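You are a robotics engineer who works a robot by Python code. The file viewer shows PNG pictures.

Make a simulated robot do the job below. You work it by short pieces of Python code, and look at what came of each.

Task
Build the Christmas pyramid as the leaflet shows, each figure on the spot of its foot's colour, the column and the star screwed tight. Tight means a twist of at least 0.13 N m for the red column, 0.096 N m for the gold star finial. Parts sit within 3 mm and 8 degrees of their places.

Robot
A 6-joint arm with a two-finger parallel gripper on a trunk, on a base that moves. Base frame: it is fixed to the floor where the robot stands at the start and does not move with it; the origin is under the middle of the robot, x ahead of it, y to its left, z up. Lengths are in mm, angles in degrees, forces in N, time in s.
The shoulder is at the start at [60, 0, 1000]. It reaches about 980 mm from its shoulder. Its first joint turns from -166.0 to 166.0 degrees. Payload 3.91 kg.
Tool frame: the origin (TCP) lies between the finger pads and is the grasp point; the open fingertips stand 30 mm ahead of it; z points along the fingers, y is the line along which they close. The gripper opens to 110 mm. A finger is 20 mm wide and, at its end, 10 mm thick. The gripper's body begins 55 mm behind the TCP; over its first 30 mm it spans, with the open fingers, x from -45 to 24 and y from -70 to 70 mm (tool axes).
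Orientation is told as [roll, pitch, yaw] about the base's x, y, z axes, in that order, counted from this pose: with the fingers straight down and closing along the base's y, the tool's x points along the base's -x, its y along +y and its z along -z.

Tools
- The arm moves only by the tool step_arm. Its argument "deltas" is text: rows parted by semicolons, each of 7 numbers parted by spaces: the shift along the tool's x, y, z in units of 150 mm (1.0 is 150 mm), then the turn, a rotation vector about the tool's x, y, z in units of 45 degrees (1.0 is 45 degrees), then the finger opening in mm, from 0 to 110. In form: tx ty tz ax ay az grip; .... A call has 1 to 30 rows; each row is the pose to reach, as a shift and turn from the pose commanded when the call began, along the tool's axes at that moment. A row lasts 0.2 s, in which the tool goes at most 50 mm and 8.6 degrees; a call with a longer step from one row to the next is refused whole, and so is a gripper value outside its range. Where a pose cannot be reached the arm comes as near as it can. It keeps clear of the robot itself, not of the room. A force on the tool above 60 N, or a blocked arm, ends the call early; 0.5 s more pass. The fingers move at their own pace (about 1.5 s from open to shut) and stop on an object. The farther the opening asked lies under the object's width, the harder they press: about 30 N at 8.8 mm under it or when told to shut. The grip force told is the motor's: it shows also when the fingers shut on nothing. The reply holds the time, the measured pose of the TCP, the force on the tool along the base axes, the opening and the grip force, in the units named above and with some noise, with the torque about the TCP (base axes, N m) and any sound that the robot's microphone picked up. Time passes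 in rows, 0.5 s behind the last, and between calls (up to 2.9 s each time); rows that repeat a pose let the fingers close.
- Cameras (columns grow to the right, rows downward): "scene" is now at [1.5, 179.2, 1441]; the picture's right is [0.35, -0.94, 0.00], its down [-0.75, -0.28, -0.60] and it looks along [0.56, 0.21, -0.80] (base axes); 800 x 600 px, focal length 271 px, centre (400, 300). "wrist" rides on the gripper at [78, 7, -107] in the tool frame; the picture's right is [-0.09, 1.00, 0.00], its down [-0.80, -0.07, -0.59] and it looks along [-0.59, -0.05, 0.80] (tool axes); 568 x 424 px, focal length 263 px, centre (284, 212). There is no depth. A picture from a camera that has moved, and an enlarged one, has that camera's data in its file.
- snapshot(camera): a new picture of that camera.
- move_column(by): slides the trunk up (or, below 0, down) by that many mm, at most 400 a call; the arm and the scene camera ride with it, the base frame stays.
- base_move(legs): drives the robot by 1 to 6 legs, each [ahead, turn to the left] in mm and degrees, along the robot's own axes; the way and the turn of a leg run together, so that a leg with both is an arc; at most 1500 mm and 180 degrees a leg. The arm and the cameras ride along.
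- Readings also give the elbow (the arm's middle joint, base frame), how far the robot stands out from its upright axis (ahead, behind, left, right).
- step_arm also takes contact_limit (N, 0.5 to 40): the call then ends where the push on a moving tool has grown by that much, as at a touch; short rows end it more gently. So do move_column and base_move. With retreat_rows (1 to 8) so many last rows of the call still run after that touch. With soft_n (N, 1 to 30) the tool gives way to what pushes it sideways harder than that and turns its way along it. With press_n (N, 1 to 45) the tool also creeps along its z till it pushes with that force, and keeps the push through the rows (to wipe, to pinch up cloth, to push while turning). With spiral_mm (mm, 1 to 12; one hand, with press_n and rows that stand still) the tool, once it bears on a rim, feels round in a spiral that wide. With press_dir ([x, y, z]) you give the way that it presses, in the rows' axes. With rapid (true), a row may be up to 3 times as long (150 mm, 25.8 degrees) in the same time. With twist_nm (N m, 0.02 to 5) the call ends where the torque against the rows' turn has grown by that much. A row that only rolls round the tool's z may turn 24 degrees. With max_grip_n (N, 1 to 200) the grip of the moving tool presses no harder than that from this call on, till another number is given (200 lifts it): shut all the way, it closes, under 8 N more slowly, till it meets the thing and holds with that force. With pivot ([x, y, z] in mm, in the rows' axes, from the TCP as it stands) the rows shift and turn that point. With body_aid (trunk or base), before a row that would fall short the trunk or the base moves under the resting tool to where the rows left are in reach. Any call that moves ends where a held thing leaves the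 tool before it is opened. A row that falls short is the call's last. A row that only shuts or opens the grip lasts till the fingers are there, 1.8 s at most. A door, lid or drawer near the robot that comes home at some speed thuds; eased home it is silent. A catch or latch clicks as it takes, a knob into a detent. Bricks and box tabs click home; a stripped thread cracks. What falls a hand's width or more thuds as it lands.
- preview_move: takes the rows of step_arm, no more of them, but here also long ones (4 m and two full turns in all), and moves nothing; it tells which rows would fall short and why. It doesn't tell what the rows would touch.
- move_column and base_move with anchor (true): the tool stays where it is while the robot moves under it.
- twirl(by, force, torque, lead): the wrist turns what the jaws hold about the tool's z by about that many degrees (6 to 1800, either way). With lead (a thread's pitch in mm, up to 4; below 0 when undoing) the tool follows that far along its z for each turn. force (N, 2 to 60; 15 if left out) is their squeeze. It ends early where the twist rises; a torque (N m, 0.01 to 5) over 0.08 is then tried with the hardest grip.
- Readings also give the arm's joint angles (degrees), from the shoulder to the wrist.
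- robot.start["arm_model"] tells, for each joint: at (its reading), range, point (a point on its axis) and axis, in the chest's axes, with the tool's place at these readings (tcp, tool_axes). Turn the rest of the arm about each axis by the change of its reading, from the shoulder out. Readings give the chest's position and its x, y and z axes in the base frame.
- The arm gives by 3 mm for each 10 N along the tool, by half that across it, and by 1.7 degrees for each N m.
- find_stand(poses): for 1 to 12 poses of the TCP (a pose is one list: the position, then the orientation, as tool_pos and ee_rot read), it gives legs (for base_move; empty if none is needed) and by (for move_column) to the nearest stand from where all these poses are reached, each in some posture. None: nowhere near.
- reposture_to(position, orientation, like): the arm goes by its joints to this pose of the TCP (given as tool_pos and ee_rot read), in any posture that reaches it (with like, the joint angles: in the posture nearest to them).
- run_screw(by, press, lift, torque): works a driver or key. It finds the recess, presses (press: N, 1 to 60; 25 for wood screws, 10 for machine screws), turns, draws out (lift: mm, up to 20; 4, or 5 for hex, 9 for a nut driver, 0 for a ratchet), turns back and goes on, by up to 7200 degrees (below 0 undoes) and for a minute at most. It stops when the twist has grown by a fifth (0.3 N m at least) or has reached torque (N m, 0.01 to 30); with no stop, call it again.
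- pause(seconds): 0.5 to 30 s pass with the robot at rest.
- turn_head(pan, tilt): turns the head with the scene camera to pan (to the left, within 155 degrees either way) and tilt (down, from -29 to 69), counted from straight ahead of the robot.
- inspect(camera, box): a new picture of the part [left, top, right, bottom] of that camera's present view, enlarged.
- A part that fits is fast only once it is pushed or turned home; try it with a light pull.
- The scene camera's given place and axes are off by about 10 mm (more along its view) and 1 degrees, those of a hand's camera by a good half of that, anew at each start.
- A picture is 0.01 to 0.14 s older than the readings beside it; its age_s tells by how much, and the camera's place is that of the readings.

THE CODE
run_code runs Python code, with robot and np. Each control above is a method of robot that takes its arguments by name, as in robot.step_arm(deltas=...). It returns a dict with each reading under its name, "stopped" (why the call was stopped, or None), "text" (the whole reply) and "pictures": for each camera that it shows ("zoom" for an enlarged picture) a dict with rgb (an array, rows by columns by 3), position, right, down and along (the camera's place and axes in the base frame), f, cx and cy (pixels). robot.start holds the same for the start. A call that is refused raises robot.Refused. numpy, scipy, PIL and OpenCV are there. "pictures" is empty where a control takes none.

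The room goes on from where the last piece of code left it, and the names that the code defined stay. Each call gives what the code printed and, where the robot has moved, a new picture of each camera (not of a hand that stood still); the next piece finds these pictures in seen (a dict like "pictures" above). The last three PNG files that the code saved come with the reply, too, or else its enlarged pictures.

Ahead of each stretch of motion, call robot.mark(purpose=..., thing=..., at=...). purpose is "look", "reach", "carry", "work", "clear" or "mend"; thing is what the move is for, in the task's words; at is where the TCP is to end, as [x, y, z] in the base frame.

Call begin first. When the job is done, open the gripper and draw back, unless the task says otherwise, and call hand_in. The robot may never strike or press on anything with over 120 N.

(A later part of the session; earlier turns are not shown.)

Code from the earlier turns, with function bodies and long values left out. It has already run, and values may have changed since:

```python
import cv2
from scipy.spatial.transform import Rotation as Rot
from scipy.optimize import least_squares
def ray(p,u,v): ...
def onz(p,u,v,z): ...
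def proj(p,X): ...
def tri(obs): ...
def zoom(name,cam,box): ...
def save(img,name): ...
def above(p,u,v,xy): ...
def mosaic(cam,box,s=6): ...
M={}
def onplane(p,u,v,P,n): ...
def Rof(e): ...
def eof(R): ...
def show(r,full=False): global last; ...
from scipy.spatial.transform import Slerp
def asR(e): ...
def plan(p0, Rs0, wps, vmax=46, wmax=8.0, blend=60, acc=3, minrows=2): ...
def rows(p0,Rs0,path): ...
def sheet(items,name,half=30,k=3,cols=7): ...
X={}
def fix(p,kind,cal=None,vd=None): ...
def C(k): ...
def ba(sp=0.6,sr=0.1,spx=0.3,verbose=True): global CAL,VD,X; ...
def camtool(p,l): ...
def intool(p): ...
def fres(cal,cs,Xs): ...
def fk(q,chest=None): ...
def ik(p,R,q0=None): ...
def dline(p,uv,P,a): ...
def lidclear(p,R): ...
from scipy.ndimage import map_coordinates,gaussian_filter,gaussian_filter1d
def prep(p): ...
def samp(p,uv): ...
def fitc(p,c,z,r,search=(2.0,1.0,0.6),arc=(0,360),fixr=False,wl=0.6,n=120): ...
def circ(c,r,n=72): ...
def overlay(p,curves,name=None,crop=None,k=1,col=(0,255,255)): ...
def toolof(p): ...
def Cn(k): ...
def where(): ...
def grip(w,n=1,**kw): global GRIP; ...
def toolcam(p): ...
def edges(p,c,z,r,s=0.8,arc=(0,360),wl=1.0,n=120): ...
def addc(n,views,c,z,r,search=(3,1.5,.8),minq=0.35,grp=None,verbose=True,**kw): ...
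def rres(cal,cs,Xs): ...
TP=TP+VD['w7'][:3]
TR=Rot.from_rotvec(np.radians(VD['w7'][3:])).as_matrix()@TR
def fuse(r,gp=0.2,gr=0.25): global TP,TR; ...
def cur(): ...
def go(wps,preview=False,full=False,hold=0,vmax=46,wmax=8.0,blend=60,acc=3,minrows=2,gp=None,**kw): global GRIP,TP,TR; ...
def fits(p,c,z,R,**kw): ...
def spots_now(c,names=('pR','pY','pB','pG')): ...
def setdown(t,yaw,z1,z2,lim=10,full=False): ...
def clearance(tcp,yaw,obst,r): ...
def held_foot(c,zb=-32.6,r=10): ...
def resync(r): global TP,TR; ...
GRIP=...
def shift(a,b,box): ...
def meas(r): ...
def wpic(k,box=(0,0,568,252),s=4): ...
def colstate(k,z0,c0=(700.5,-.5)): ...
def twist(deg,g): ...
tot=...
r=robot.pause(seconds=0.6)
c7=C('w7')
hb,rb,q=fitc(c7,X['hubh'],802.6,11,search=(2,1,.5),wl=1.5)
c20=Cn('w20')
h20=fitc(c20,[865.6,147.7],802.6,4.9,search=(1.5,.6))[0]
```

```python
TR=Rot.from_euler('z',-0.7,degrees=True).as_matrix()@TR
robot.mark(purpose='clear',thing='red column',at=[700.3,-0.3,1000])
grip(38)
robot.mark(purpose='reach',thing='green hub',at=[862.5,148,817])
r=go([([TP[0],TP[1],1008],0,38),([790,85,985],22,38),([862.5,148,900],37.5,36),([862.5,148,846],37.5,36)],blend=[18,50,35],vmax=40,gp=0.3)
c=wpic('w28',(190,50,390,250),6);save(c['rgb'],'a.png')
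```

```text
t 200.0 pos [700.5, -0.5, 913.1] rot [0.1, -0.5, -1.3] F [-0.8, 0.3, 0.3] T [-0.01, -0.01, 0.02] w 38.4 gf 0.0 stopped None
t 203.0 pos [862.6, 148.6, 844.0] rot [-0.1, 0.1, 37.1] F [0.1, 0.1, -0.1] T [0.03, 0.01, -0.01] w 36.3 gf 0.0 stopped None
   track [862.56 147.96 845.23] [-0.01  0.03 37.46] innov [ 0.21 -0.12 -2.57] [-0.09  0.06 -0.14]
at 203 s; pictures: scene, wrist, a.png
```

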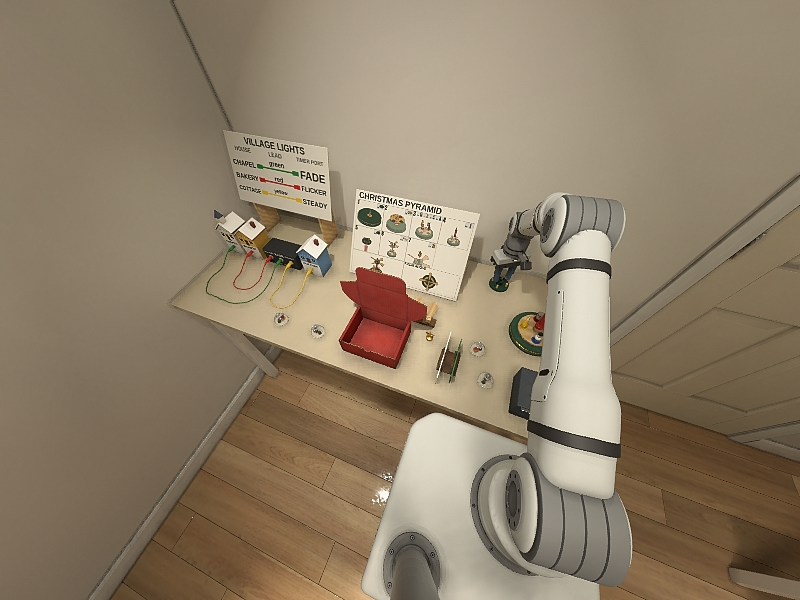

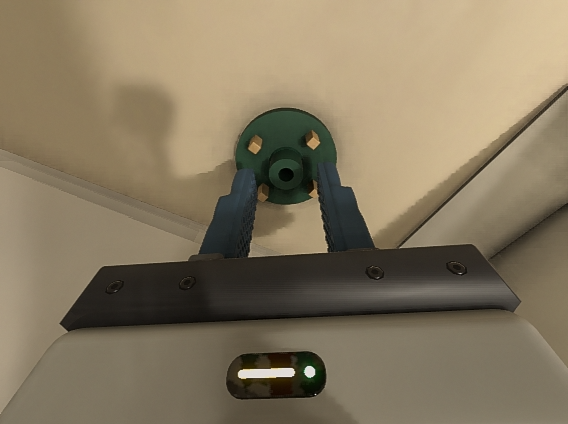

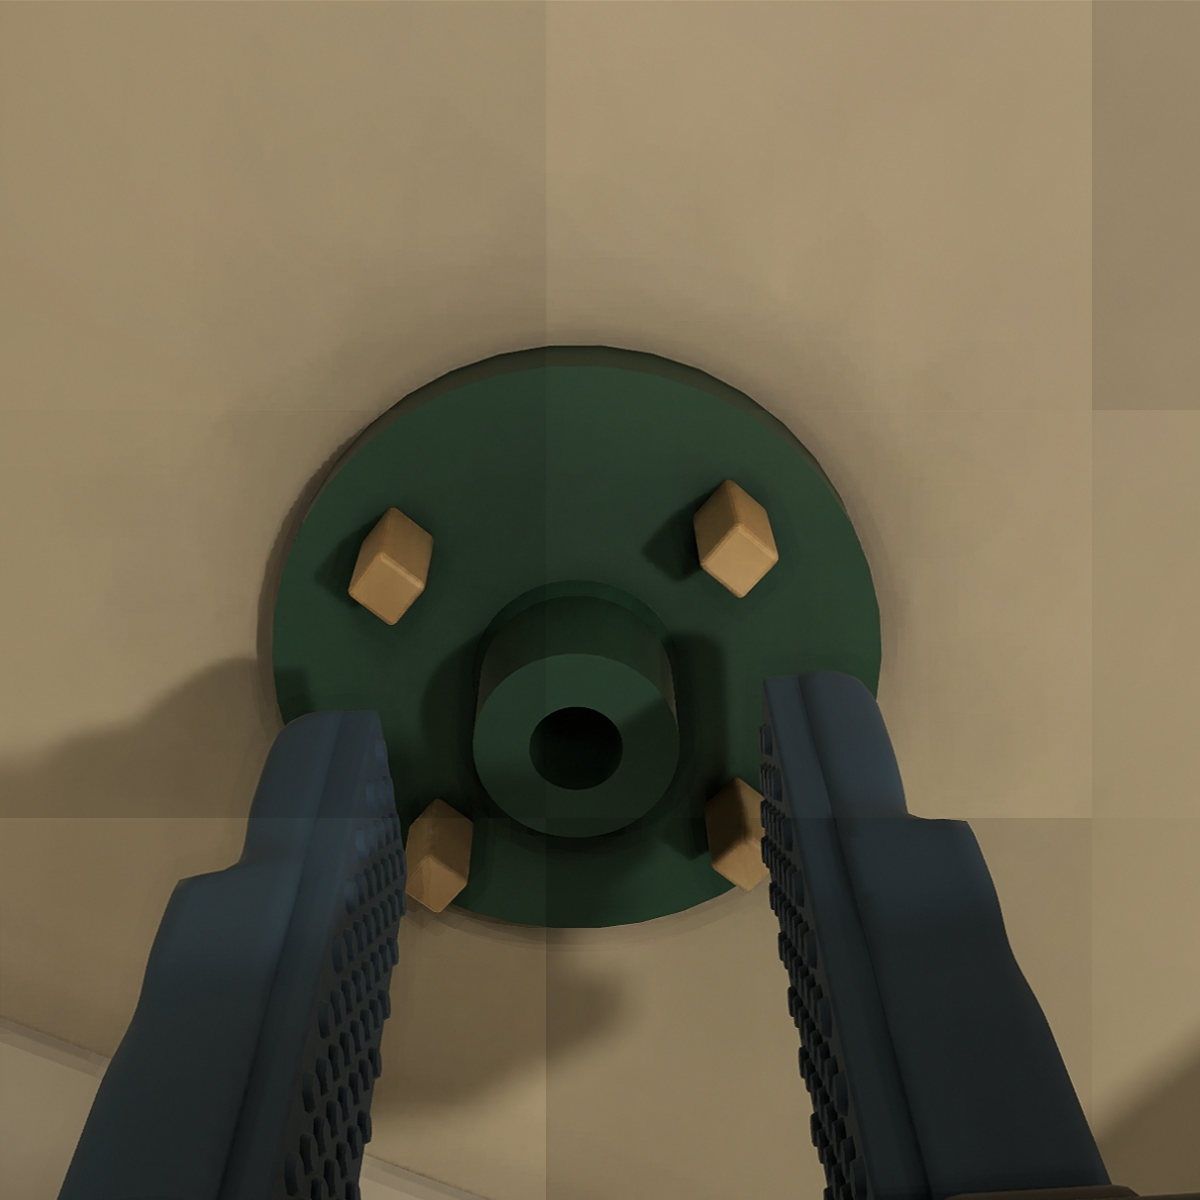

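```python
az=180+eof(TR)[2]
print('hole',fits(c,TP,803.5,4.93,search=(2,1,.5)),'boss',fits(c,TP,803.5,10.9,search=(2,1,.5),wl=2))
pl,q=fits(c,TP,785.5,35.83,search=(2,1,.5),arc=(az+50,az+310));print('plate',pl,q)
print('bottom edge',[fitc(c,pl,zz,35.83,arc=(az-40,az+40),search=(1.5,.5),fixr=True)[0] for zz in (777.4,778.4,779.4)])
for zz in (pl[2]+14,pl[2]+15):
  for cs in ([(385,553),(425,585),(394,626),(349,593)],[(739,524),(779,558),(740,599),(700,564)]):
    P=np.array([onz(c,*uv,zz) for uv in cs]);m=P.mean(0)-pl;print(m,np.hypot(*m[:2]),np.degrees(np.arctan2(m[1],m[0])),np.linalg.norm(P-np.roll(P,1,0),axis=1))
  a=onz(c,436,912,zz)-pl;b=onz(c,394,626,zz)-pl;print(a,b)
```

```text
hole (array([863.49, 148.45, 804.65]), 1.0) boss (array([863.61, 148.51, 804.39]), 0.9416666666666667)
plate [864.49 147.99 785.59] 0.5416666666666666
bottom edge [array([865.22, 149.57, 777.4 ]), array([865.01, 149.44, 778.4 ]), array([864.79, 149.31, 779.4 ])]
[ -3.81 -24.18  14.  ] 24.481411065917 -98.96255846407057 [5.83 5.13 5.66 5.67]
[-25.53   4.34  14.  ] 25.895466358554813 170.347009196862 [5.55 5.52 5.7  5.69]
[28.24 -0.36 14.  ] [ -0.62 -21.77  14.  ]
[ -4.23 -24.3   15.  ] 24.667246328514857 -99.88292643016659 [5.8  5.1  5.62 5.64]
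[-25.81   4.04  15.  ] 26.120608901890932 171.10904625597544 [5.51 5.49 5.66 5.65]
[27.61 -0.63 15.  ] [ -1.06 -21.9   15.  ]
at 203 s; pictures: none, as the robot has not moved
```

```python
TP[2]-=1.8
r=go([([863.55,148.5,816.8],37.5,30)],vmax=10,acc=2)
r=grip(8)
robot.mark(purpose='carry',thing='green hub',at=[700.6,0.2,960])
wp=[([863.5,148.5,880],37),([790,82,1025],33),([700.6,0.2,1028],30),([700.6,0.2,1000],30)]
r=go(wp,blend=[40,45,12],vmax=40,acc=4,gp=0.3)
c=wpic('w29',(190,20,390,255),6);save(c['rgb'],'a.png')
z=zoom('s29','scene',[515,270,590,345]);M['s29']=z;save(z['rgb'],'b.png')
```

```text
t 204.9 pos [864.9, 148.0, 820.1] rot [0.0, 0.2, 37.1] F [-0.8, -0.5, -0.1] T [-0.02, -0.01, 0.01] w 30.3 gf 0.1 stopped None
   track [863.55 148.5  816.8 ] [-0.01  0.07 37.49] innov [0.39 0.23 3.01] [-0.2   0.2  -0.05]
t 205.4 pos [865.2, 148.1, 820.1] rot [-0.1, 0.2, 37.6] F [0.4, 0.1, 0.4] T [0.01, 0.0, 0.01] w 20.9 gf 30.1 stopped None
t 208.4 pos [701.7, 1.7, 1003.2] rot [-0.2, 0.2, 30.2] F [-0.3, -0.9, 0.0] T [0.0, -0.01, 0.0] w 20.4 gf 30.2 stopped None
   track [ 701.11    0.5  1000.99] [-0.02  0.05 30.09] innov [1.7  1.02 3.31] [-0.16  0.15  0.35]
at 208 s; pictures: scene, wrist, a.png, b.png
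```

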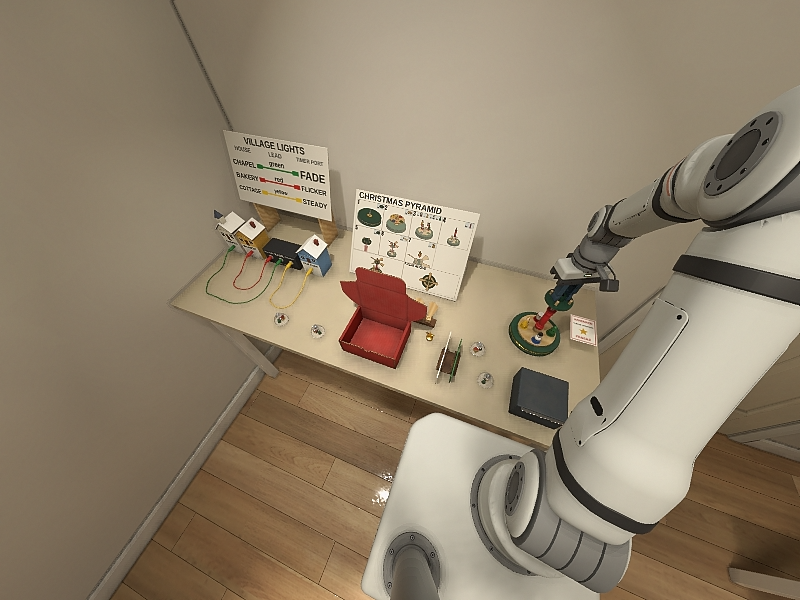

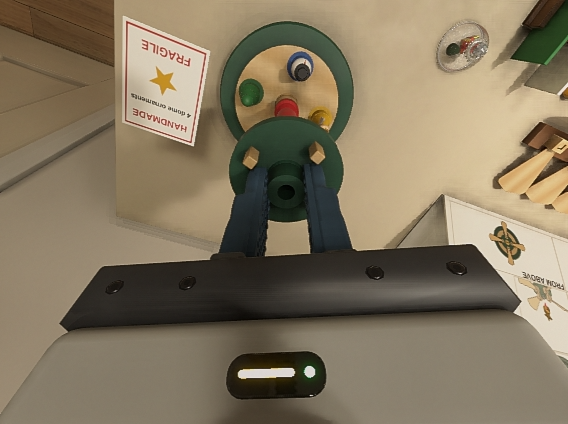

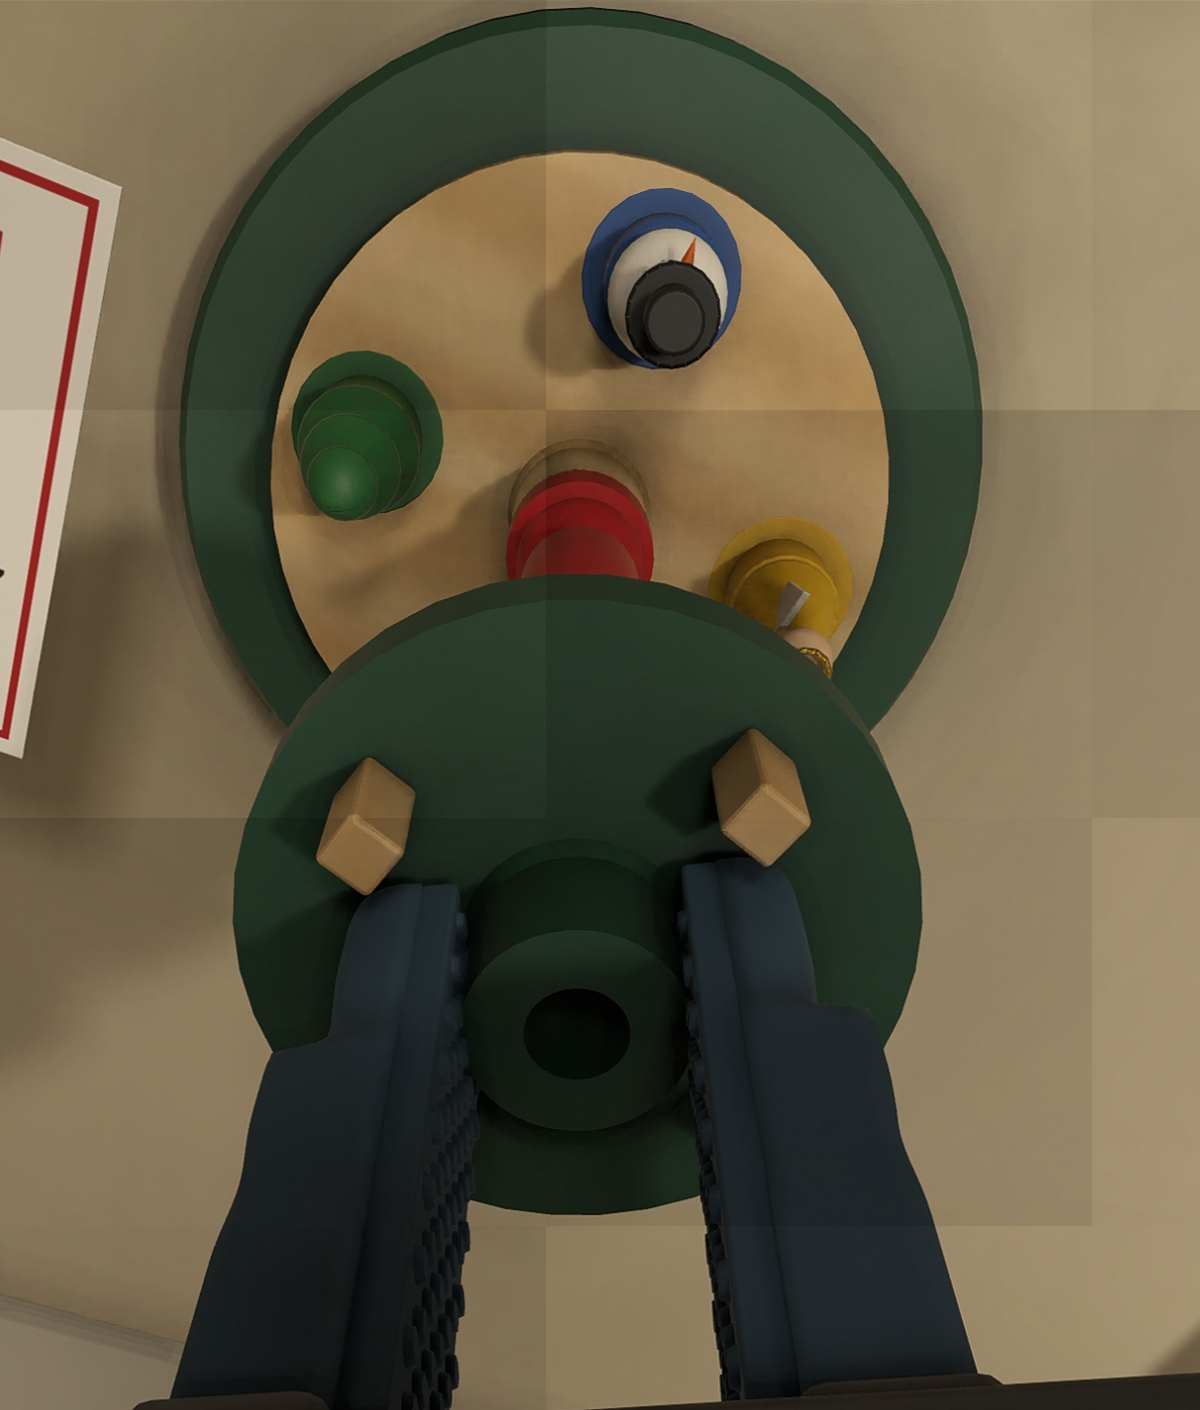

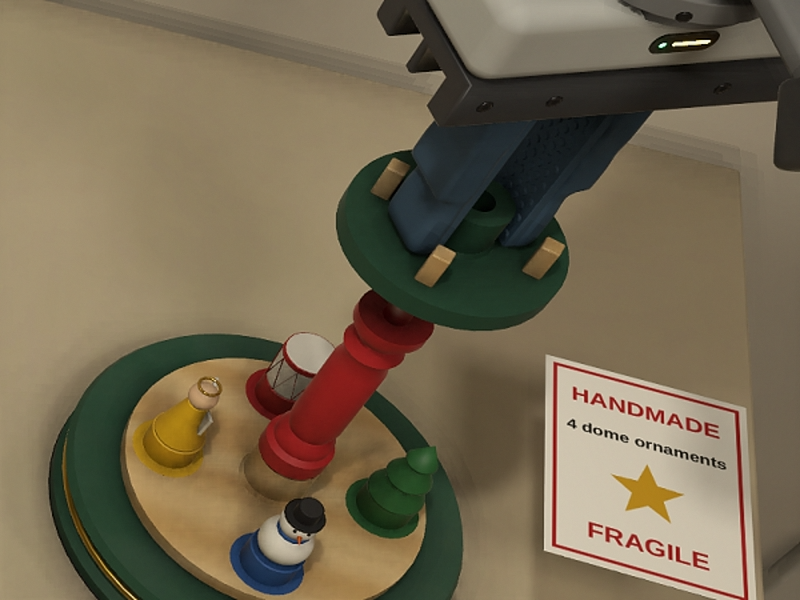

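```python
az=180+eof(TR)[2]
h,q=fits(c,TP,TP[2]-16.5,4.93,search=(2,1,.5));print('hole',h-TP,q)
b,q=fits(c,h,h[2],10.9,search=(1,.5),wl=2);print('boss',b-TP,q)
pl,q=fits(c,h,h[2]-18.4,35.83,search=(1.5,.5),arc=(az+50,az+310));print('plate',pl-TP,q)
rim,q=fits(c,[700.5,0],809,55.75,search=(3,1.5,.5),arc=(az-105,az+105));print('rim',rim,q)
cfo=fitc(c,rim,rim[2]+19.3,12.9,arc=(az-50,az+50),search=(1.5,.5),fixr=True,wl=.3);print('col foot',cfo)
cs=Cn('s29')
print('scene cap',fitc(cs,[701,0],920.9,12.49,arc=(100,260),search=(2,1,.6),fixr=True,wl=1),'rim',fitc(cs,[702,-1],810.77,55.75,search=(3,1.5,.6),arc=(-90,60),fixr=True))
zz=pl[2]-(rim[2]-810.77)
print('scene plate',zz,fitc(cs,[702,0],zz-6.9,35.83,arc=(100,240),search=(4,2,.6),fixr=True,wl=1))
print('hub abs',h)
```

```text
hole [ -1.18  -0.58 -15.84] 1.0
boss [ -0.79  -0.39 -16.54] 0.7333333333333333
plate [  1.84   0.84 -38.41] 0.7166666666666667
rim [698.92  -0.16 809.12] 1.0
col foot (array([699.63,   0.28, 828.42]), 12.9, 0.9833333333333333)
scene cap (array([698.53,   0.67, 920.9 ]), 12.49, 0.5583333333333333) rim (array([702.34,  -1.3 , 810.77]), 55.75, 0.49166666666666664)
scene plate 964.2333999606426 (array([702.5 ,  -6.15, 957.33]), 35.83, 0.38333333333333336)
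hub abs [699.93  -0.07 985.15]
at 208 s; pictures: none, as the robot has not moved
```

```python
t=TP+[-0.3,0.3,0]
r=go([([t[0],t[1],997],30),([t[0],t[1],957.5],30)],vmax=4.5,blend=1,acc=2,contact_limit=6,full=True)
c=wpic('w30',(190,20,390,255),6);save(c['rgb'][500:],'a.png')
z=zoom('s30','scene',[515,280,580,345]);M['s30']=z;save(z['rgb'],'b.png')
```

```text
time_s: 211.2
tool_pos: [701.4, -0.4, 965.7]
ee_rot: [-0.2, 0.2, 30.2]
contact_force: [0.0, -0.9, 1.5]
torque: [-0.02, 0.02, 0.06]
gripper_width: 20.4
grip_force: 30.4
joint angles: [5.7, 31.4, 0.0, 111.3, -0.4, 37.4, -30.6]
elbow: [449.8, 4.9, 1443.9]
joints allow a turn about the tool's z of: [200.0, -140.0]
trunk travel left (down, up): [-544.0, 66.0]
robot x, y, heading: [145.6, 1.9, 4.8]
stands out: [603.0, 260.0, 268.0, 263.0]
chest position: [146.7, 3.0, 1119.7]
chest axes: [[0.9963, 0.0859, -0.0001], [-0.0859, 0.9963, 0.0], [0.0001, 0.0, 1.0]]
head pan, tilt: [20.5, 53.0]
stopped in row 11: the force on the tool changed by as much as was asked; the commanded pose now lies on the row's line, as far along as the tool got
   stopped at [700.81   0.8  964.49] measured [701.62   0.92 964.49]
at 211 s; pictures: scene, wrist, a.png, b.png
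```

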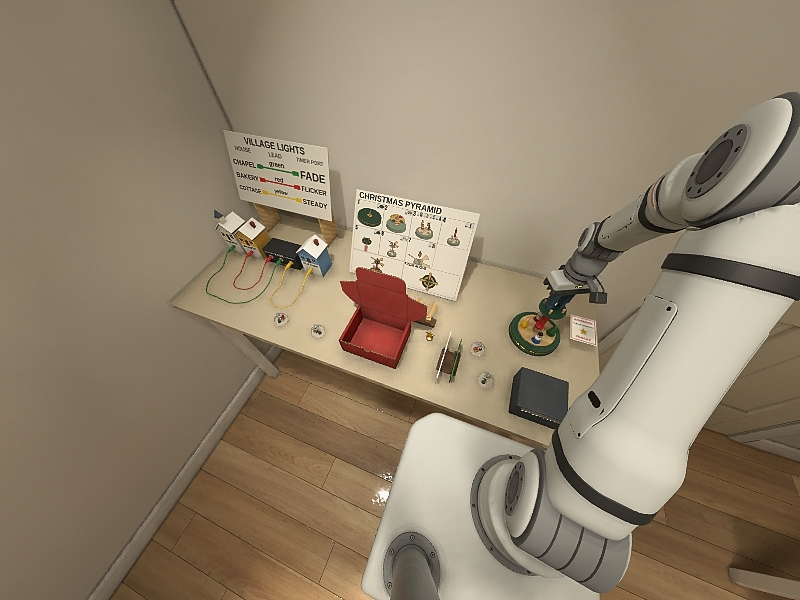

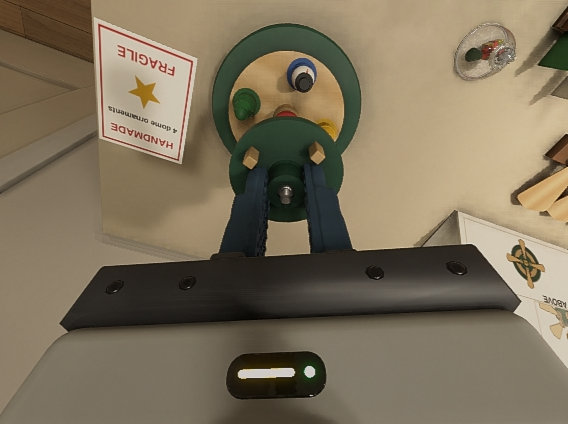

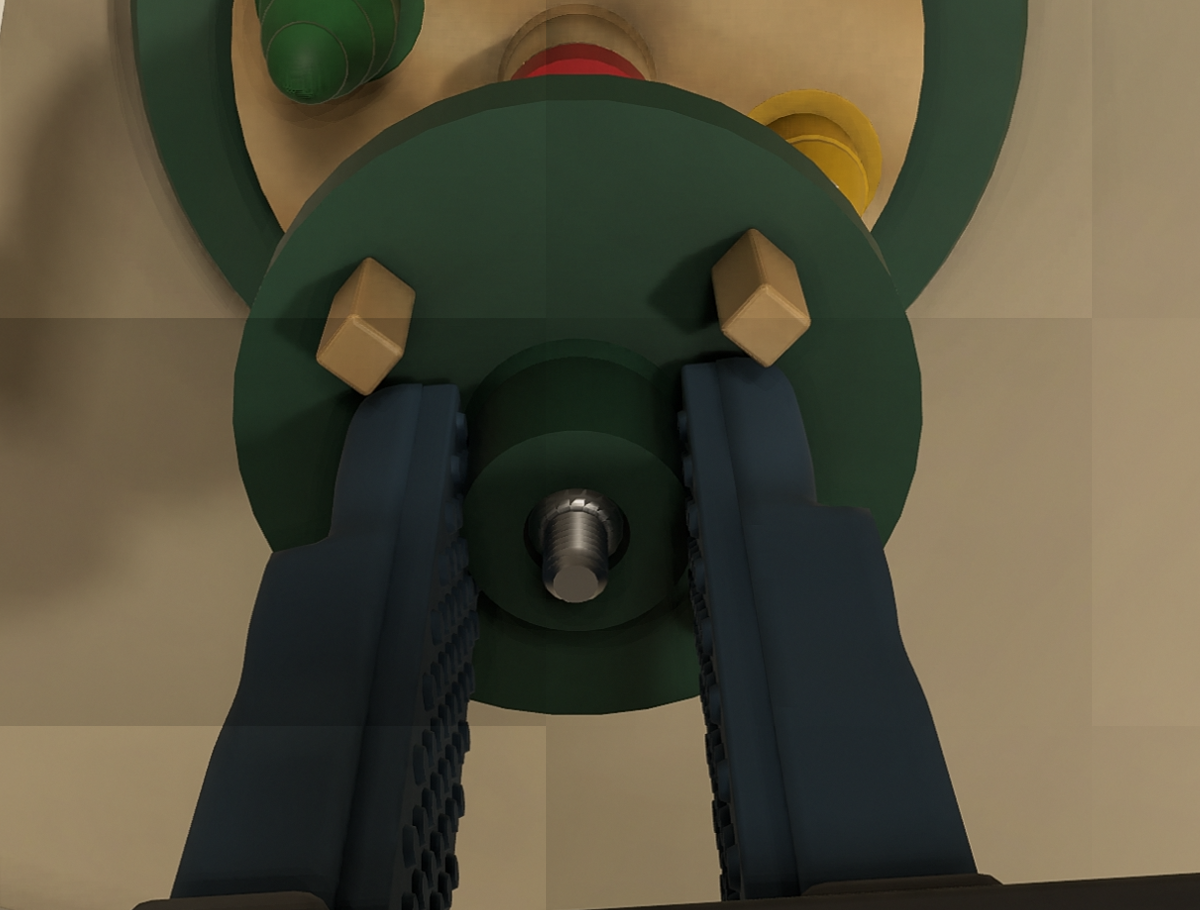

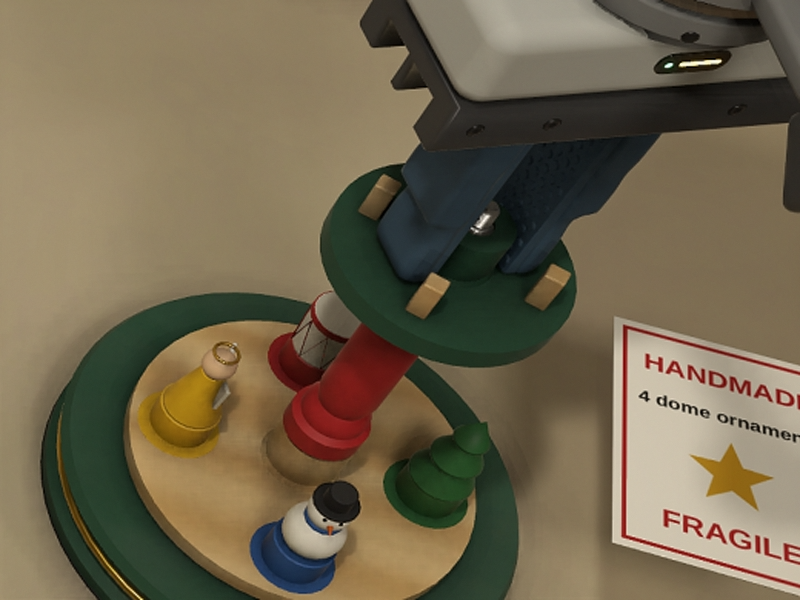

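```python
az=180+eof(TR)[2]
rim,q=fits(c,[700.5,0],810,55.75,search=(3,1.5,.5),arc=(az-105,az+105));print('rim',rim,q)
h,q=fits(c,TP,TP[2]-16,10.9,search=(2,1,.5),wl=2,arc=(az+130,az+230));print('boss',h,q)
c2=C('w2')
for n,uv in (('b1',(700,748)),('b2',(694,652)),('b3',(686,542)),('b4',(677,416))):print(n,onz(c2,*uv,804.5))
print('b4 block corners',[onz(c2,*uv,804.5) for uv in ((657,397),(696,395),(697,436),(659,438))])
print('rack',[onz(c2,*uv,789.4) for uv in ((636,338),(707,336),(730,773),(674,776))])
print('vane tip',onz(c2,867,390,797))
print('wing R top',tri([(C('s0'),900+179,300+370),(C('s1'),600+224,450+311),(c2,556,971)]))
print('wing R low',tri([(C('s0'),900+174,300+441),(C('s1'),600+220,450+359)]))
print('lid R corner',tri([(C('s0'),900+54,300+299),(C('s1'),600+106,450+238),(c2,526,886)]))
print('star tip',tri([(C('s0'),900+196,300+574),(C('s1'),600+242,450+461),(C('w1'),1110,249),(C('w0'),1300,399)]))
for k,uv in (('w1',(1042,243)),('w2',(590,770)),('w0',(1214,381))):print(k,onz(C(k),*uv,783))
im=[cv2.resize(M[k]['rgb'][v-50:v+50,u-60:u+60],None,fx=4,fy=4,interpolation=cv2.INTER_CUBIC) for k,u,v in (('s0',1093,905),('s1',840,938),('w0',1243,385),('w1',1062,243),('w2',592,785))]
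im.append(cv2.resize(M['wf60']['rgb'][245:370,392:542],(480,400),interpolation=cv2.INTER_CUBIC))
save(np.vstack([np.hstack(im[:3]),np.hstack(im[3:])]),'a.png')
```

```text
rim [700.07   0.48 811.53] 1.0
boss [700.54   0.65 947.22] 0.9833333333333333
b1 [603.08 322.61 804.5 ]
b2 [599.32 371.95 804.5 ]
b3 [595.06 421.83 804.5 ]
b4 [590.85 471.76 804.5 ]
b4 block corners [array([583.1 , 478.72, 804.5 ]), array([598.07, 479.42, 804.5 ]), array([598.76, 464.28, 804.5 ]), array([583.85, 463.54, 804.5 ])]
rack [array([574.95, 496.72, 789.4 ]), array([602.32, 497.39, 789.4 ]), array([618.9 , 299.29, 789.4 ]), array([591.13, 297.5 , 789.4 ])]
vane tip [664.76 479.48 797.  ]
wing R top (array([546.23, 313.49, 948.24]), [0.3, 0.31, 0.36])
wing R low (array([551.09, 314.18, 900.89]), [0.05, 0.05])
lid R corner (array([543.21, 371.84, 973.53]), [0.39, 0.58, 0.93])
star tip (array([546.17, 295.78, 820.77]), [0.75, 2.19, 1.99, 3.44])
w1 [549.53 293.36 783.  ]
w2 [548.94 296.97 783.  ]
w0 [549.71 291.15 783.  ]
at 211 s; pictures: a.png
```

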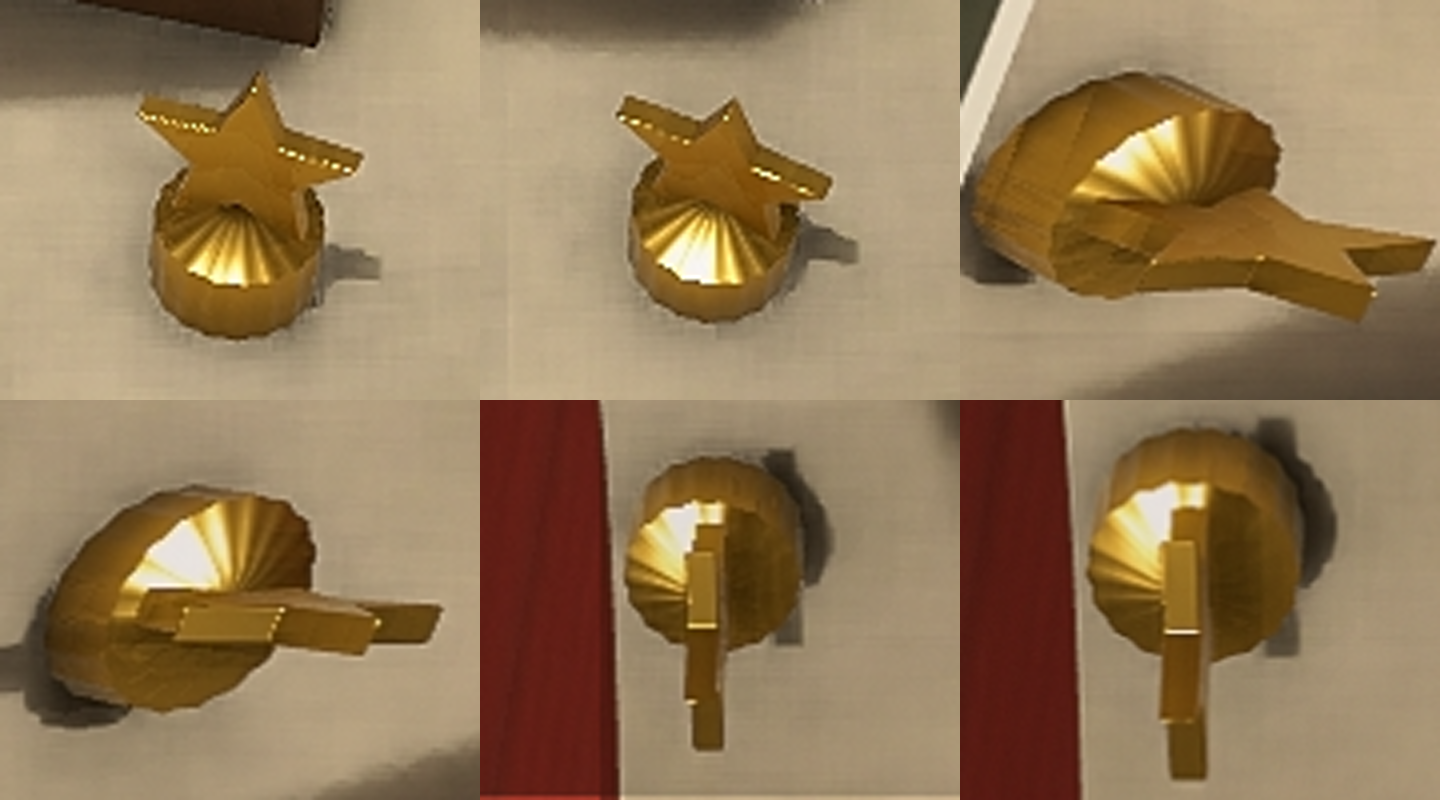

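```python
TP[2]-=0.76
HUB=np.array([700.5,0.6,946.5])
LEAN=8
def bladepose(B,ztop,th,up=0):
    R=Rof([0,-LEAN,th-180]);return np.array([B[0],B[1],ztop-4.9+up])-24*R[:,2],R
BL=[np.array(b) for b in ((602.6,322.6),(598.5,372.2),(594.3,421.9),(590.1,471.6))]
for B in BL:
    p,R=bladepose(B,804.4,4.8);q=ik(p,R,[-40,55,0,90,0,35,-140]);_,_,pts,axs=fk(q)
    L0=np.array([529.5,523.8,0]);e=np.array([0.087,-0.996,0]);n=np.array([.996,.087,0]);best=1e9
    for s in np.arange(0,260,5):
        P=pts[5]-axs[4]*s;a=(P-L0)@e
        for (a0,a1,zt_) in ((0,155,1031),(-58,213,950)):
            Q=L0+e*np.clip(a,a0,a1);Q[2]=min(P[2],zt_);best=min(best,np.linalg.norm(P-Q))
    print(p,q.round(1),'forearm axis to lid',round(best,1),'wrist to lid',round((pts[5]-L0)@n,1),'dark box',round((p-55*R[:,2]-45*R[:,0]-L0)@n,1))
for th in (-15,-105,-195,-285):
    P=HUB[:2]+25.4*np.array([np.cos(np.radians(th)),np.sin(np.radians(th))]);p,R=bladepose(P,943.2,th)
    print(th,p,ik(p,R,[5,32,0,110,0,37,-(th+180)]).round(1))
p,R=bladepose(BL[0],804.4,4.8,32)
wp=[([TP[0],TP[1],1010],32,32),([650,190,1015],Rof([0,-4,115]),32),([p[0],p[1],1005],Rof([0,-8,180]),32),(p,R,32)]
pth=go(wp,preview=True,blend=[18,80,50],wmax=8.5,acc=3)
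print(np.array([np.r_[a,eof(b)] for a,b,g in pth]))
```

```text
[605.93 322.88 823.27] [ -31.6   51.1    0.   102.6    7.7   33.3 -154.9] forearm axis to lid 98.4 wrist to lid 87.2 dark box 21.7
[601.83 372.48 823.27] [ -35.9   53.4   -0.    96.8    7.9   36.6 -150.5] forearm axis to lid 78.6 wrist to lid 87.4 dark box 22.0
[597.63 422.18 823.27] [ -39.9   56.1    0.    89.9    7.9   40.4 -146.3] forearm axis to lid 75.6 wrist to lid 87.6 dark box 22.1
[593.43 471.88 823.27] [ -43.4   59.4    0.    81.9    7.8   44.8 -142.3] forearm axis to lid 73.4 wrist to lid 87.7 dark box 22.3
-15 [728.26  -6.84 962.07] [   7.3   37.5    0.   100.3    2.3   50.  -168.9]
-105 [693.06 -27.16 962.07] [ 12.4  30.8   0.  113.6  13.8  35.3 -93.7]
-195 [672.74   8.04 962.07] [  4.   26.6   0.  121.8  -5.4  23.9  20.8]
-285 [707.94  28.36 962.07] [ -0.4  33.5   0.  108.2 -11.3  41.6 119.1]
24 rows every row is in reach
[[ 700.81    0.8   978.67    0.      0.     30.65]
 [ 699.54    5.55 1006.02    0.01   -0.01   32.34]
 [ 695.54   20.44 1010.52    0.27   -0.36   40.61]
 [ 690.47   39.3  1011.02    0.48   -0.74   48.88]
 [ 685.41   58.16 1011.52    0.64   -1.15   57.15]
 [ 680.34   77.02 1012.01    0.73   -1.58   65.41]
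 [ 675.28   95.88 1012.51    0.76   -2.01   73.68]
 [ 670.21  114.74 1013.01    0.73   -2.45   81.95]
 [ 665.12  133.4  1013.38    0.63   -2.87   90.23]
 [ 660.    151.75 1013.54    0.48   -3.28   98.51]
 [ 654.83  169.77 1013.49    0.26   -3.66  106.79]
 [ 649.62  187.47 1013.24    0.     -4.    115.08]
 [ 644.16  205.57 1012.74    0.26   -4.48  123.32]
 [ 638.66  223.32 1012.02    0.44   -4.98  131.57]
 [ 633.11  240.72 1011.08    0.55   -5.51  139.83]
 [ 627.52  257.77 1009.9     0.59   -6.04  148.09]
 [ 621.92  274.67 1008.63    0.54   -6.58  156.36]
 [ 616.76  290.22 1006.02    0.42   -7.1   164.64]
 [ 612.61  302.75 1000.46    0.22   -7.6   172.93]
 [ 608.57  314.92  988.19    0.     -8.   -179.71]
 [ 605.93  322.88  944.9     0.     -8.   -178.07]
 [ 605.93  322.88  900.09    0.     -8.   -176.64]
 [ 605.93  322.88  870.21    0.     -8.   -175.68]
 [ 605.93  322.88  855.27    0.     -8.   -175.2 ]]
at 211 s; pictures: scene, wrist
```

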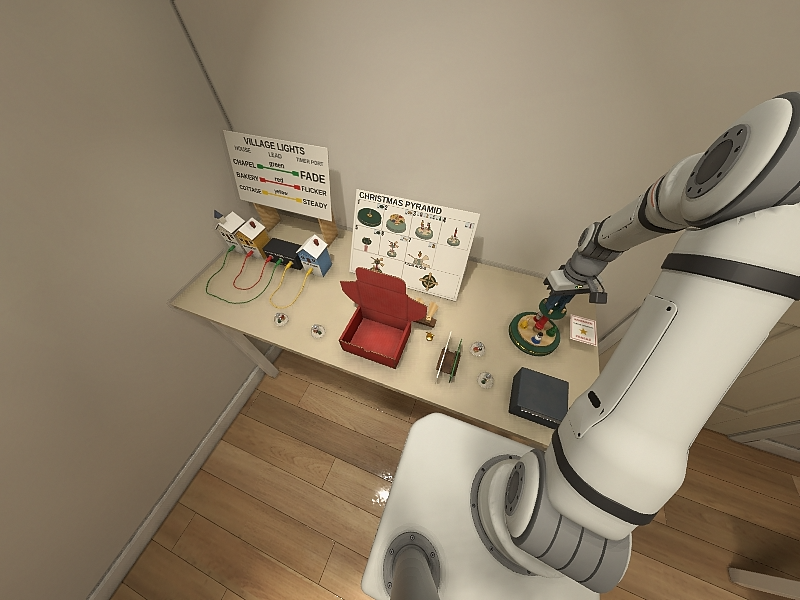

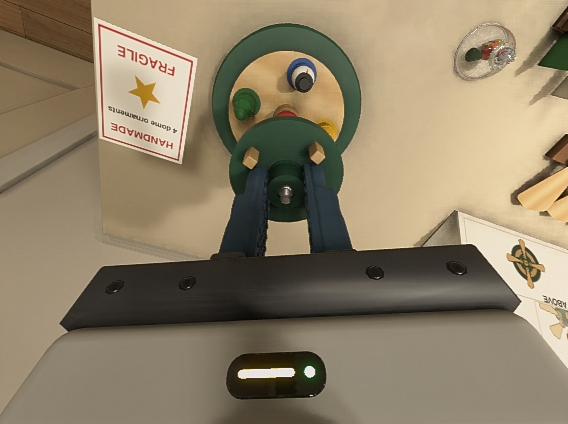

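```python
def plan(p0,Rs0,wps,vmax=46,wmax=8.0,blend=60,acc=3,minrows=2):
    acc,dec=acc if isinstance(acc,tuple) else (acc,acc)
    P=[np.array(p0,float)]+[np.array(w[0],float) for w in wps]
    Rr=[Rs0]+[asR(w[1]) for w in wps]
    G=[GRIP]
    for w in wps: G.append(w[2] if len(w)>2 and w[2] is not None else G[-1])
    n=len(wps)
    sl=Slerp(np.arange(n+1),Rot.from_matrix(np.array(Rr)))
    L=[max(np.linalg.norm(P[i+1]-P[i]),1e-6) for i in range(n)]
    def lin(t):
        i=min(int(t),n-1);return P[i]+(P[i+1]-P[i])*(t-i)
    ts=np.linspace(0,n,200*n+1);pts=[]
    bl=blend if isinstance(blend,(list,tuple)) else [blend]*n
    for t in ts:
        q=lin(t);k=int(round(t))
        if 0<k<n:
            a=min(bl[k-1]/L[k-1],0.5);b=min(bl[k-1]/L[k],0.5)
            if k-a<t<k+b:
                u=0.5*(t-(k-a))/a if t<k else 0.5+0.5*(t-k)/b
                q=(1-u)**2*lin(k-a)+2*u*(1-u)*P[k]+u*u*lin(k+b)
        pts.append(q)
    pts=np.array(pts);rots=sl(ts)
    dp=np.linalg.norm(np.diff(pts,axis=0),axis=1);da=np.degrees((rots[:-1].inv()*rots[1:]).magnitude())
    s=np.r_[0,np.cumsum(np.maximum(np.maximum(dp/vmax,da/wmax),1e-9))]
    N=minrows
    while True:
        v=np.array([min(1,(i+1)/acc,((N-i)/dec)**(1.5 if dec>3 else 1)) for i in range(N)])
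        if v.sum()>=s[-1]: break
        N+=1
    tt=np.interp(np.cumsum(v)/v.sum()*s[-1],s,ts)
    out=[]
    for t in tt:
        t=min(max(t,0),n)
        out.append((np.array([np.interp(t,ts,pts[:,j]) for j in range(3)]),sl([t]).as_matrix()[0],float(np.interp(t,np.arange(n+1),G))))
    return out
robot.mark(purpose='clear',thing='green hub',at=[700.8,0.8,1010])
grip(31)
robot.mark(purpose='reach',thing='first blade',at=list(bladepose(BL[0],804.4,4.8)[0]))
wp=[([TP[0],TP[1],1010],31,31),([650,190,1015],Rof([0,-4,115]),31),([p[0],p[1],1005],Rof([0,-8,180]),31),(p,R,31)]
r=go(wp,blend=[18,80,50],wmax=8.5,acc=(3,5),gp=0.25)
c=wpic('w31',(130,20,480,255),6);save(c['rgb'][:,300:1900],'a.png')
z=zoom('s31','scene',[390,240,490,345]);M['s31']=z;save(z['rgb'],'b.png')
```

```text
t 211.9 pos [701.6, -0.3, 965.4] rot [-0.1, 0.2, 29.6] F [0.5, -0.1, 0.2] T [0.0, 0.02, 0.01] w 31.3 gf 0.0 stopped None
t 217.6 pos [606.9, 322.0, 855.9] rot [0.2, -8.1, -175.2] F [1.1, 0.3, -0.1] T [0.0, 0.02, 0.0] w 31.3 gf 0.1 stopped None
   track [606.42 322.67 855.21] [   0.06   -8.04 -175.18] innov [ 1.98 -0.84 -0.24] [-0.25  0.12  0.1 ]
at 218 s; pictures: scene, wrist, a.png, b.png
```

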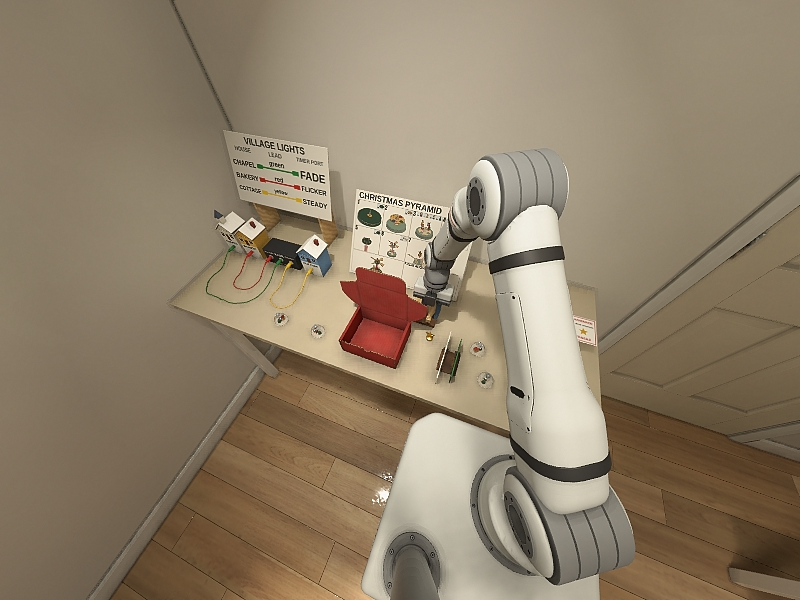

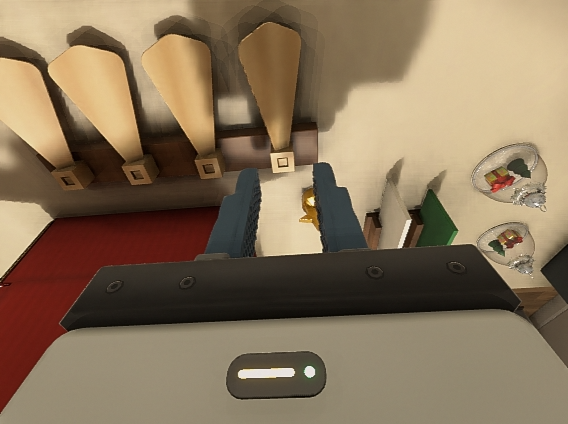

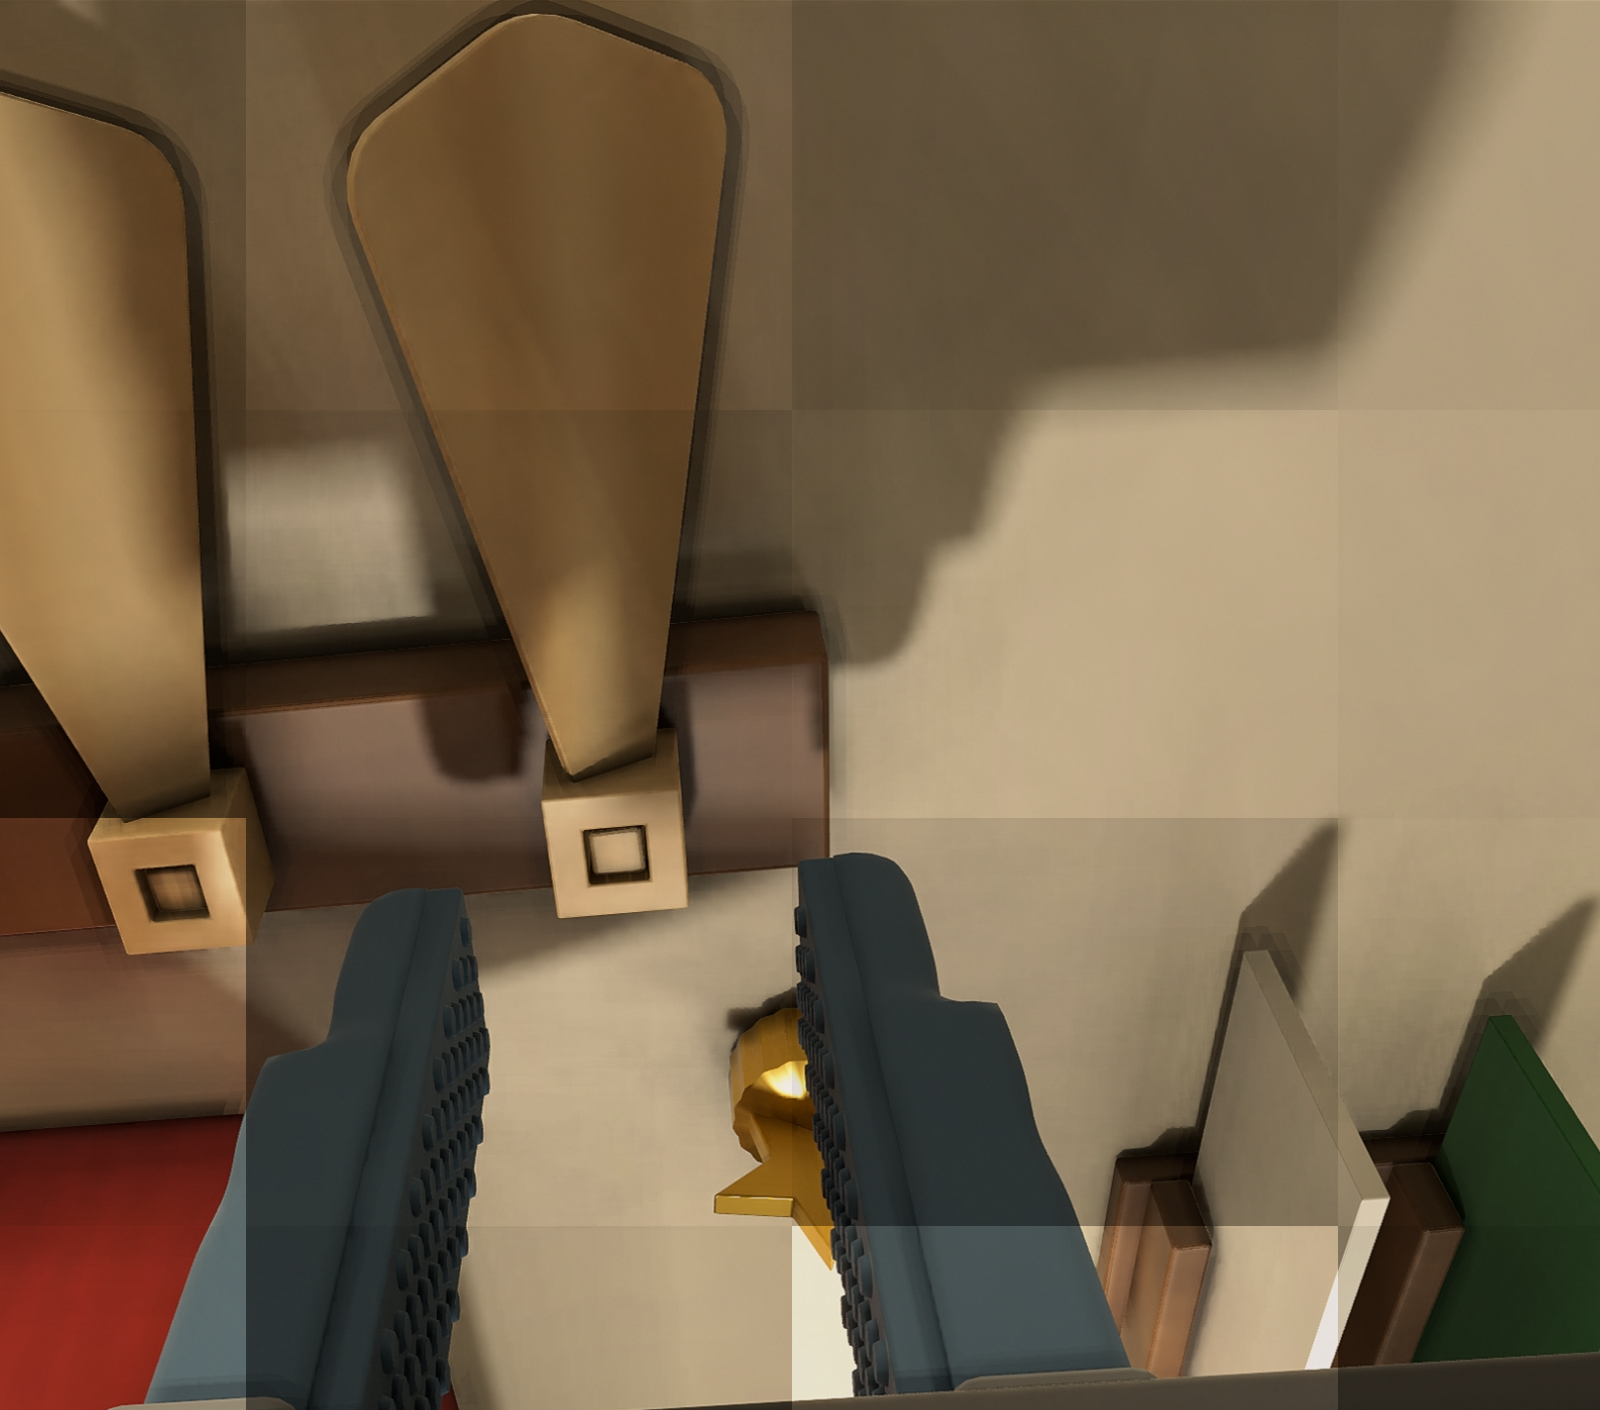

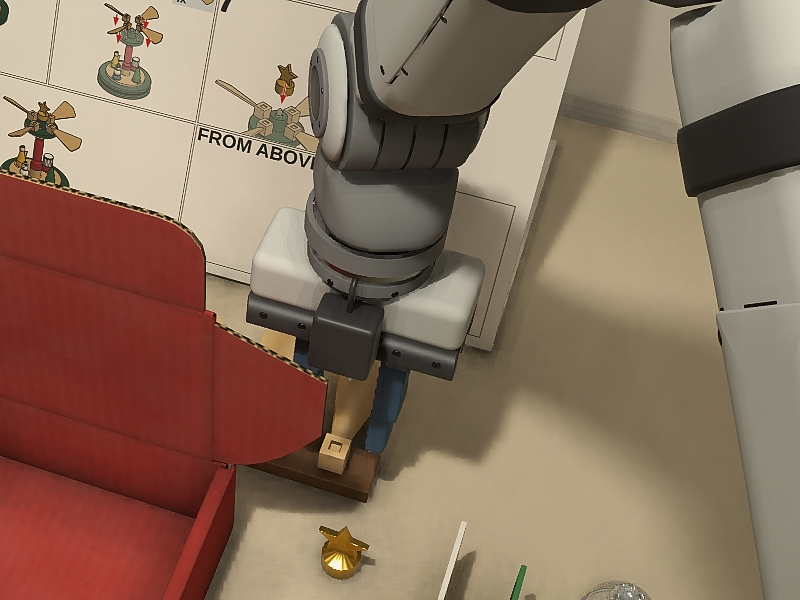

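```python
def sqpts(c,z,th,s,n=10):
    t=np.radians(th);ax=[np.array([np.cos(t+k*np.pi/2),np.sin(t+k*np.pi/2)]) for k in range(4)];o=[]
    for k in range(4):
        for u in np.linspace(-1,1,n): o.append(np.r_[np.array(c[:2])+ax[k]*s/2+ax[(k+1)%4]*u*s/2,z])
    return np.array(o)
def fitsq(p,c,z,th,s,search=(1.5,.8,.4),sides=(0,1,2,3),fixs=False,wl=1,n=16,span=0.75):
    c=np.array(c[:2],float)
    for w_ in search:
        t=np.radians(th);ax=[np.array([np.cos(t+k*np.pi/2),np.sin(t+k*np.pi/2)]) for k in range(4)]
        d=np.linspace(-w_,w_,41);E=[];K=[]
        for k in sides:
            B=c+ax[k]*s/2+np.linspace(-span,span,n)[:,None]*ax[(k+1)%4]*s/2
            P=B[:,None,:]+d[None,:,None]*ax[k];P=np.concatenate([P,np.full(P.shape[:2]+(1,),z)],-1)
            g=np.linalg.norm(np.gradient(samp(p,proj(p,P))*[wl,1,1],axis=1),axis=-1);g=gaussian_filter1d(g,1.0,axis=1);i=g[:,1:-1].argmax(1)+1
            E.append(B+d[i][:,None]*ax[k]);K+=[k]*n
        E=np.vstack(E);K=np.array(K)
        def f(x):
            a=np.radians(x[2])+K*np.pi/2;return ((E-x[:2])*np.c_[np.cos(a),np.sin(a)]).sum(1)-(s if fixs else x[3])/2
        sol=least_squares(f,np.r_[c,th,s],loss='cauchy',f_scale=0.1);c=sol.x[:2];th=sol.x[2];s=s if fixs else sol.x[3]
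    return np.r_[c,z],round(th,2),round(s,2),round(float((np.abs(sol.fun)<0.15).mean()),2)
cw=wpic('w31b',(20,120,320,215),6)
bs=[]
for u,v in ((282.7,162.5),(208.5,169),(137.5,175.5),(68.5,181)):
    a=onz(cw,(u-20)*6,(v-120)*6,804.4);o=fitsq(cw,a,804.4,4.8,15);hq=fitsq(cw,o[0],804.4,o[1],6.9,search=(.7,.4));print(o,hq);bs.append(o)
print(np.linalg.norm(np.diff([b[0] for b in bs],axis=0),axis=1))
overlay(cw,[sqpts(b[0],804.4,b[1],b[2]) for b in bs],'a.png')
c2=C('w2')
for B in BL: print(fitsq(c2,B+[0.7,0],804.4,4.8,15))
```

```text
(array([601.67, 324.17, 804.4 ]), np.float64(4.51), np.float64(15.05), 0.81) (array([601.73, 324.25, 804.4 ]), np.float64(4.76), np.float64(7.06), 0.95)
(array([597.01, 373.86, 804.4 ]), np.float64(4.57), np.float64(15.0), 0.84) (array([597.19, 373.78, 804.4 ]), np.float64(4.57), np.float64(7.03), 1.0)
(array([592.43, 423.41, 804.4 ]), np.float64(3.13), np.float64(14.98), 0.73) (array([592.62, 423.41, 804.4 ]), np.float64(3.5), np.float64(7.02), 0.89)
(array([587.85, 473.13, 804.4 ]), np.float64(4.73), np.float64(15.15), 0.69) (array([588.04, 473.16, 804.4 ]), np.float64(3.27), np.float64(7.0), 0.81)
[49.91 49.76 49.93]
(array([603.29, 321.99, 804.4 ]), np.float64(6.85), np.float64(15.08), 0.69)
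(array([599.15, 371.63, 804.4 ]), np.float64(6.14), np.float64(15.06), 0.58)
(array([594.98, 421.38, 804.4 ]), np.float64(6.2), np.float64(14.93), 0.69)
(array([590.87, 471.15, 804.4 ]), np.float64(5.3), np.float64(15.01), 0.7)
at 218 s; pictures: a.png
```

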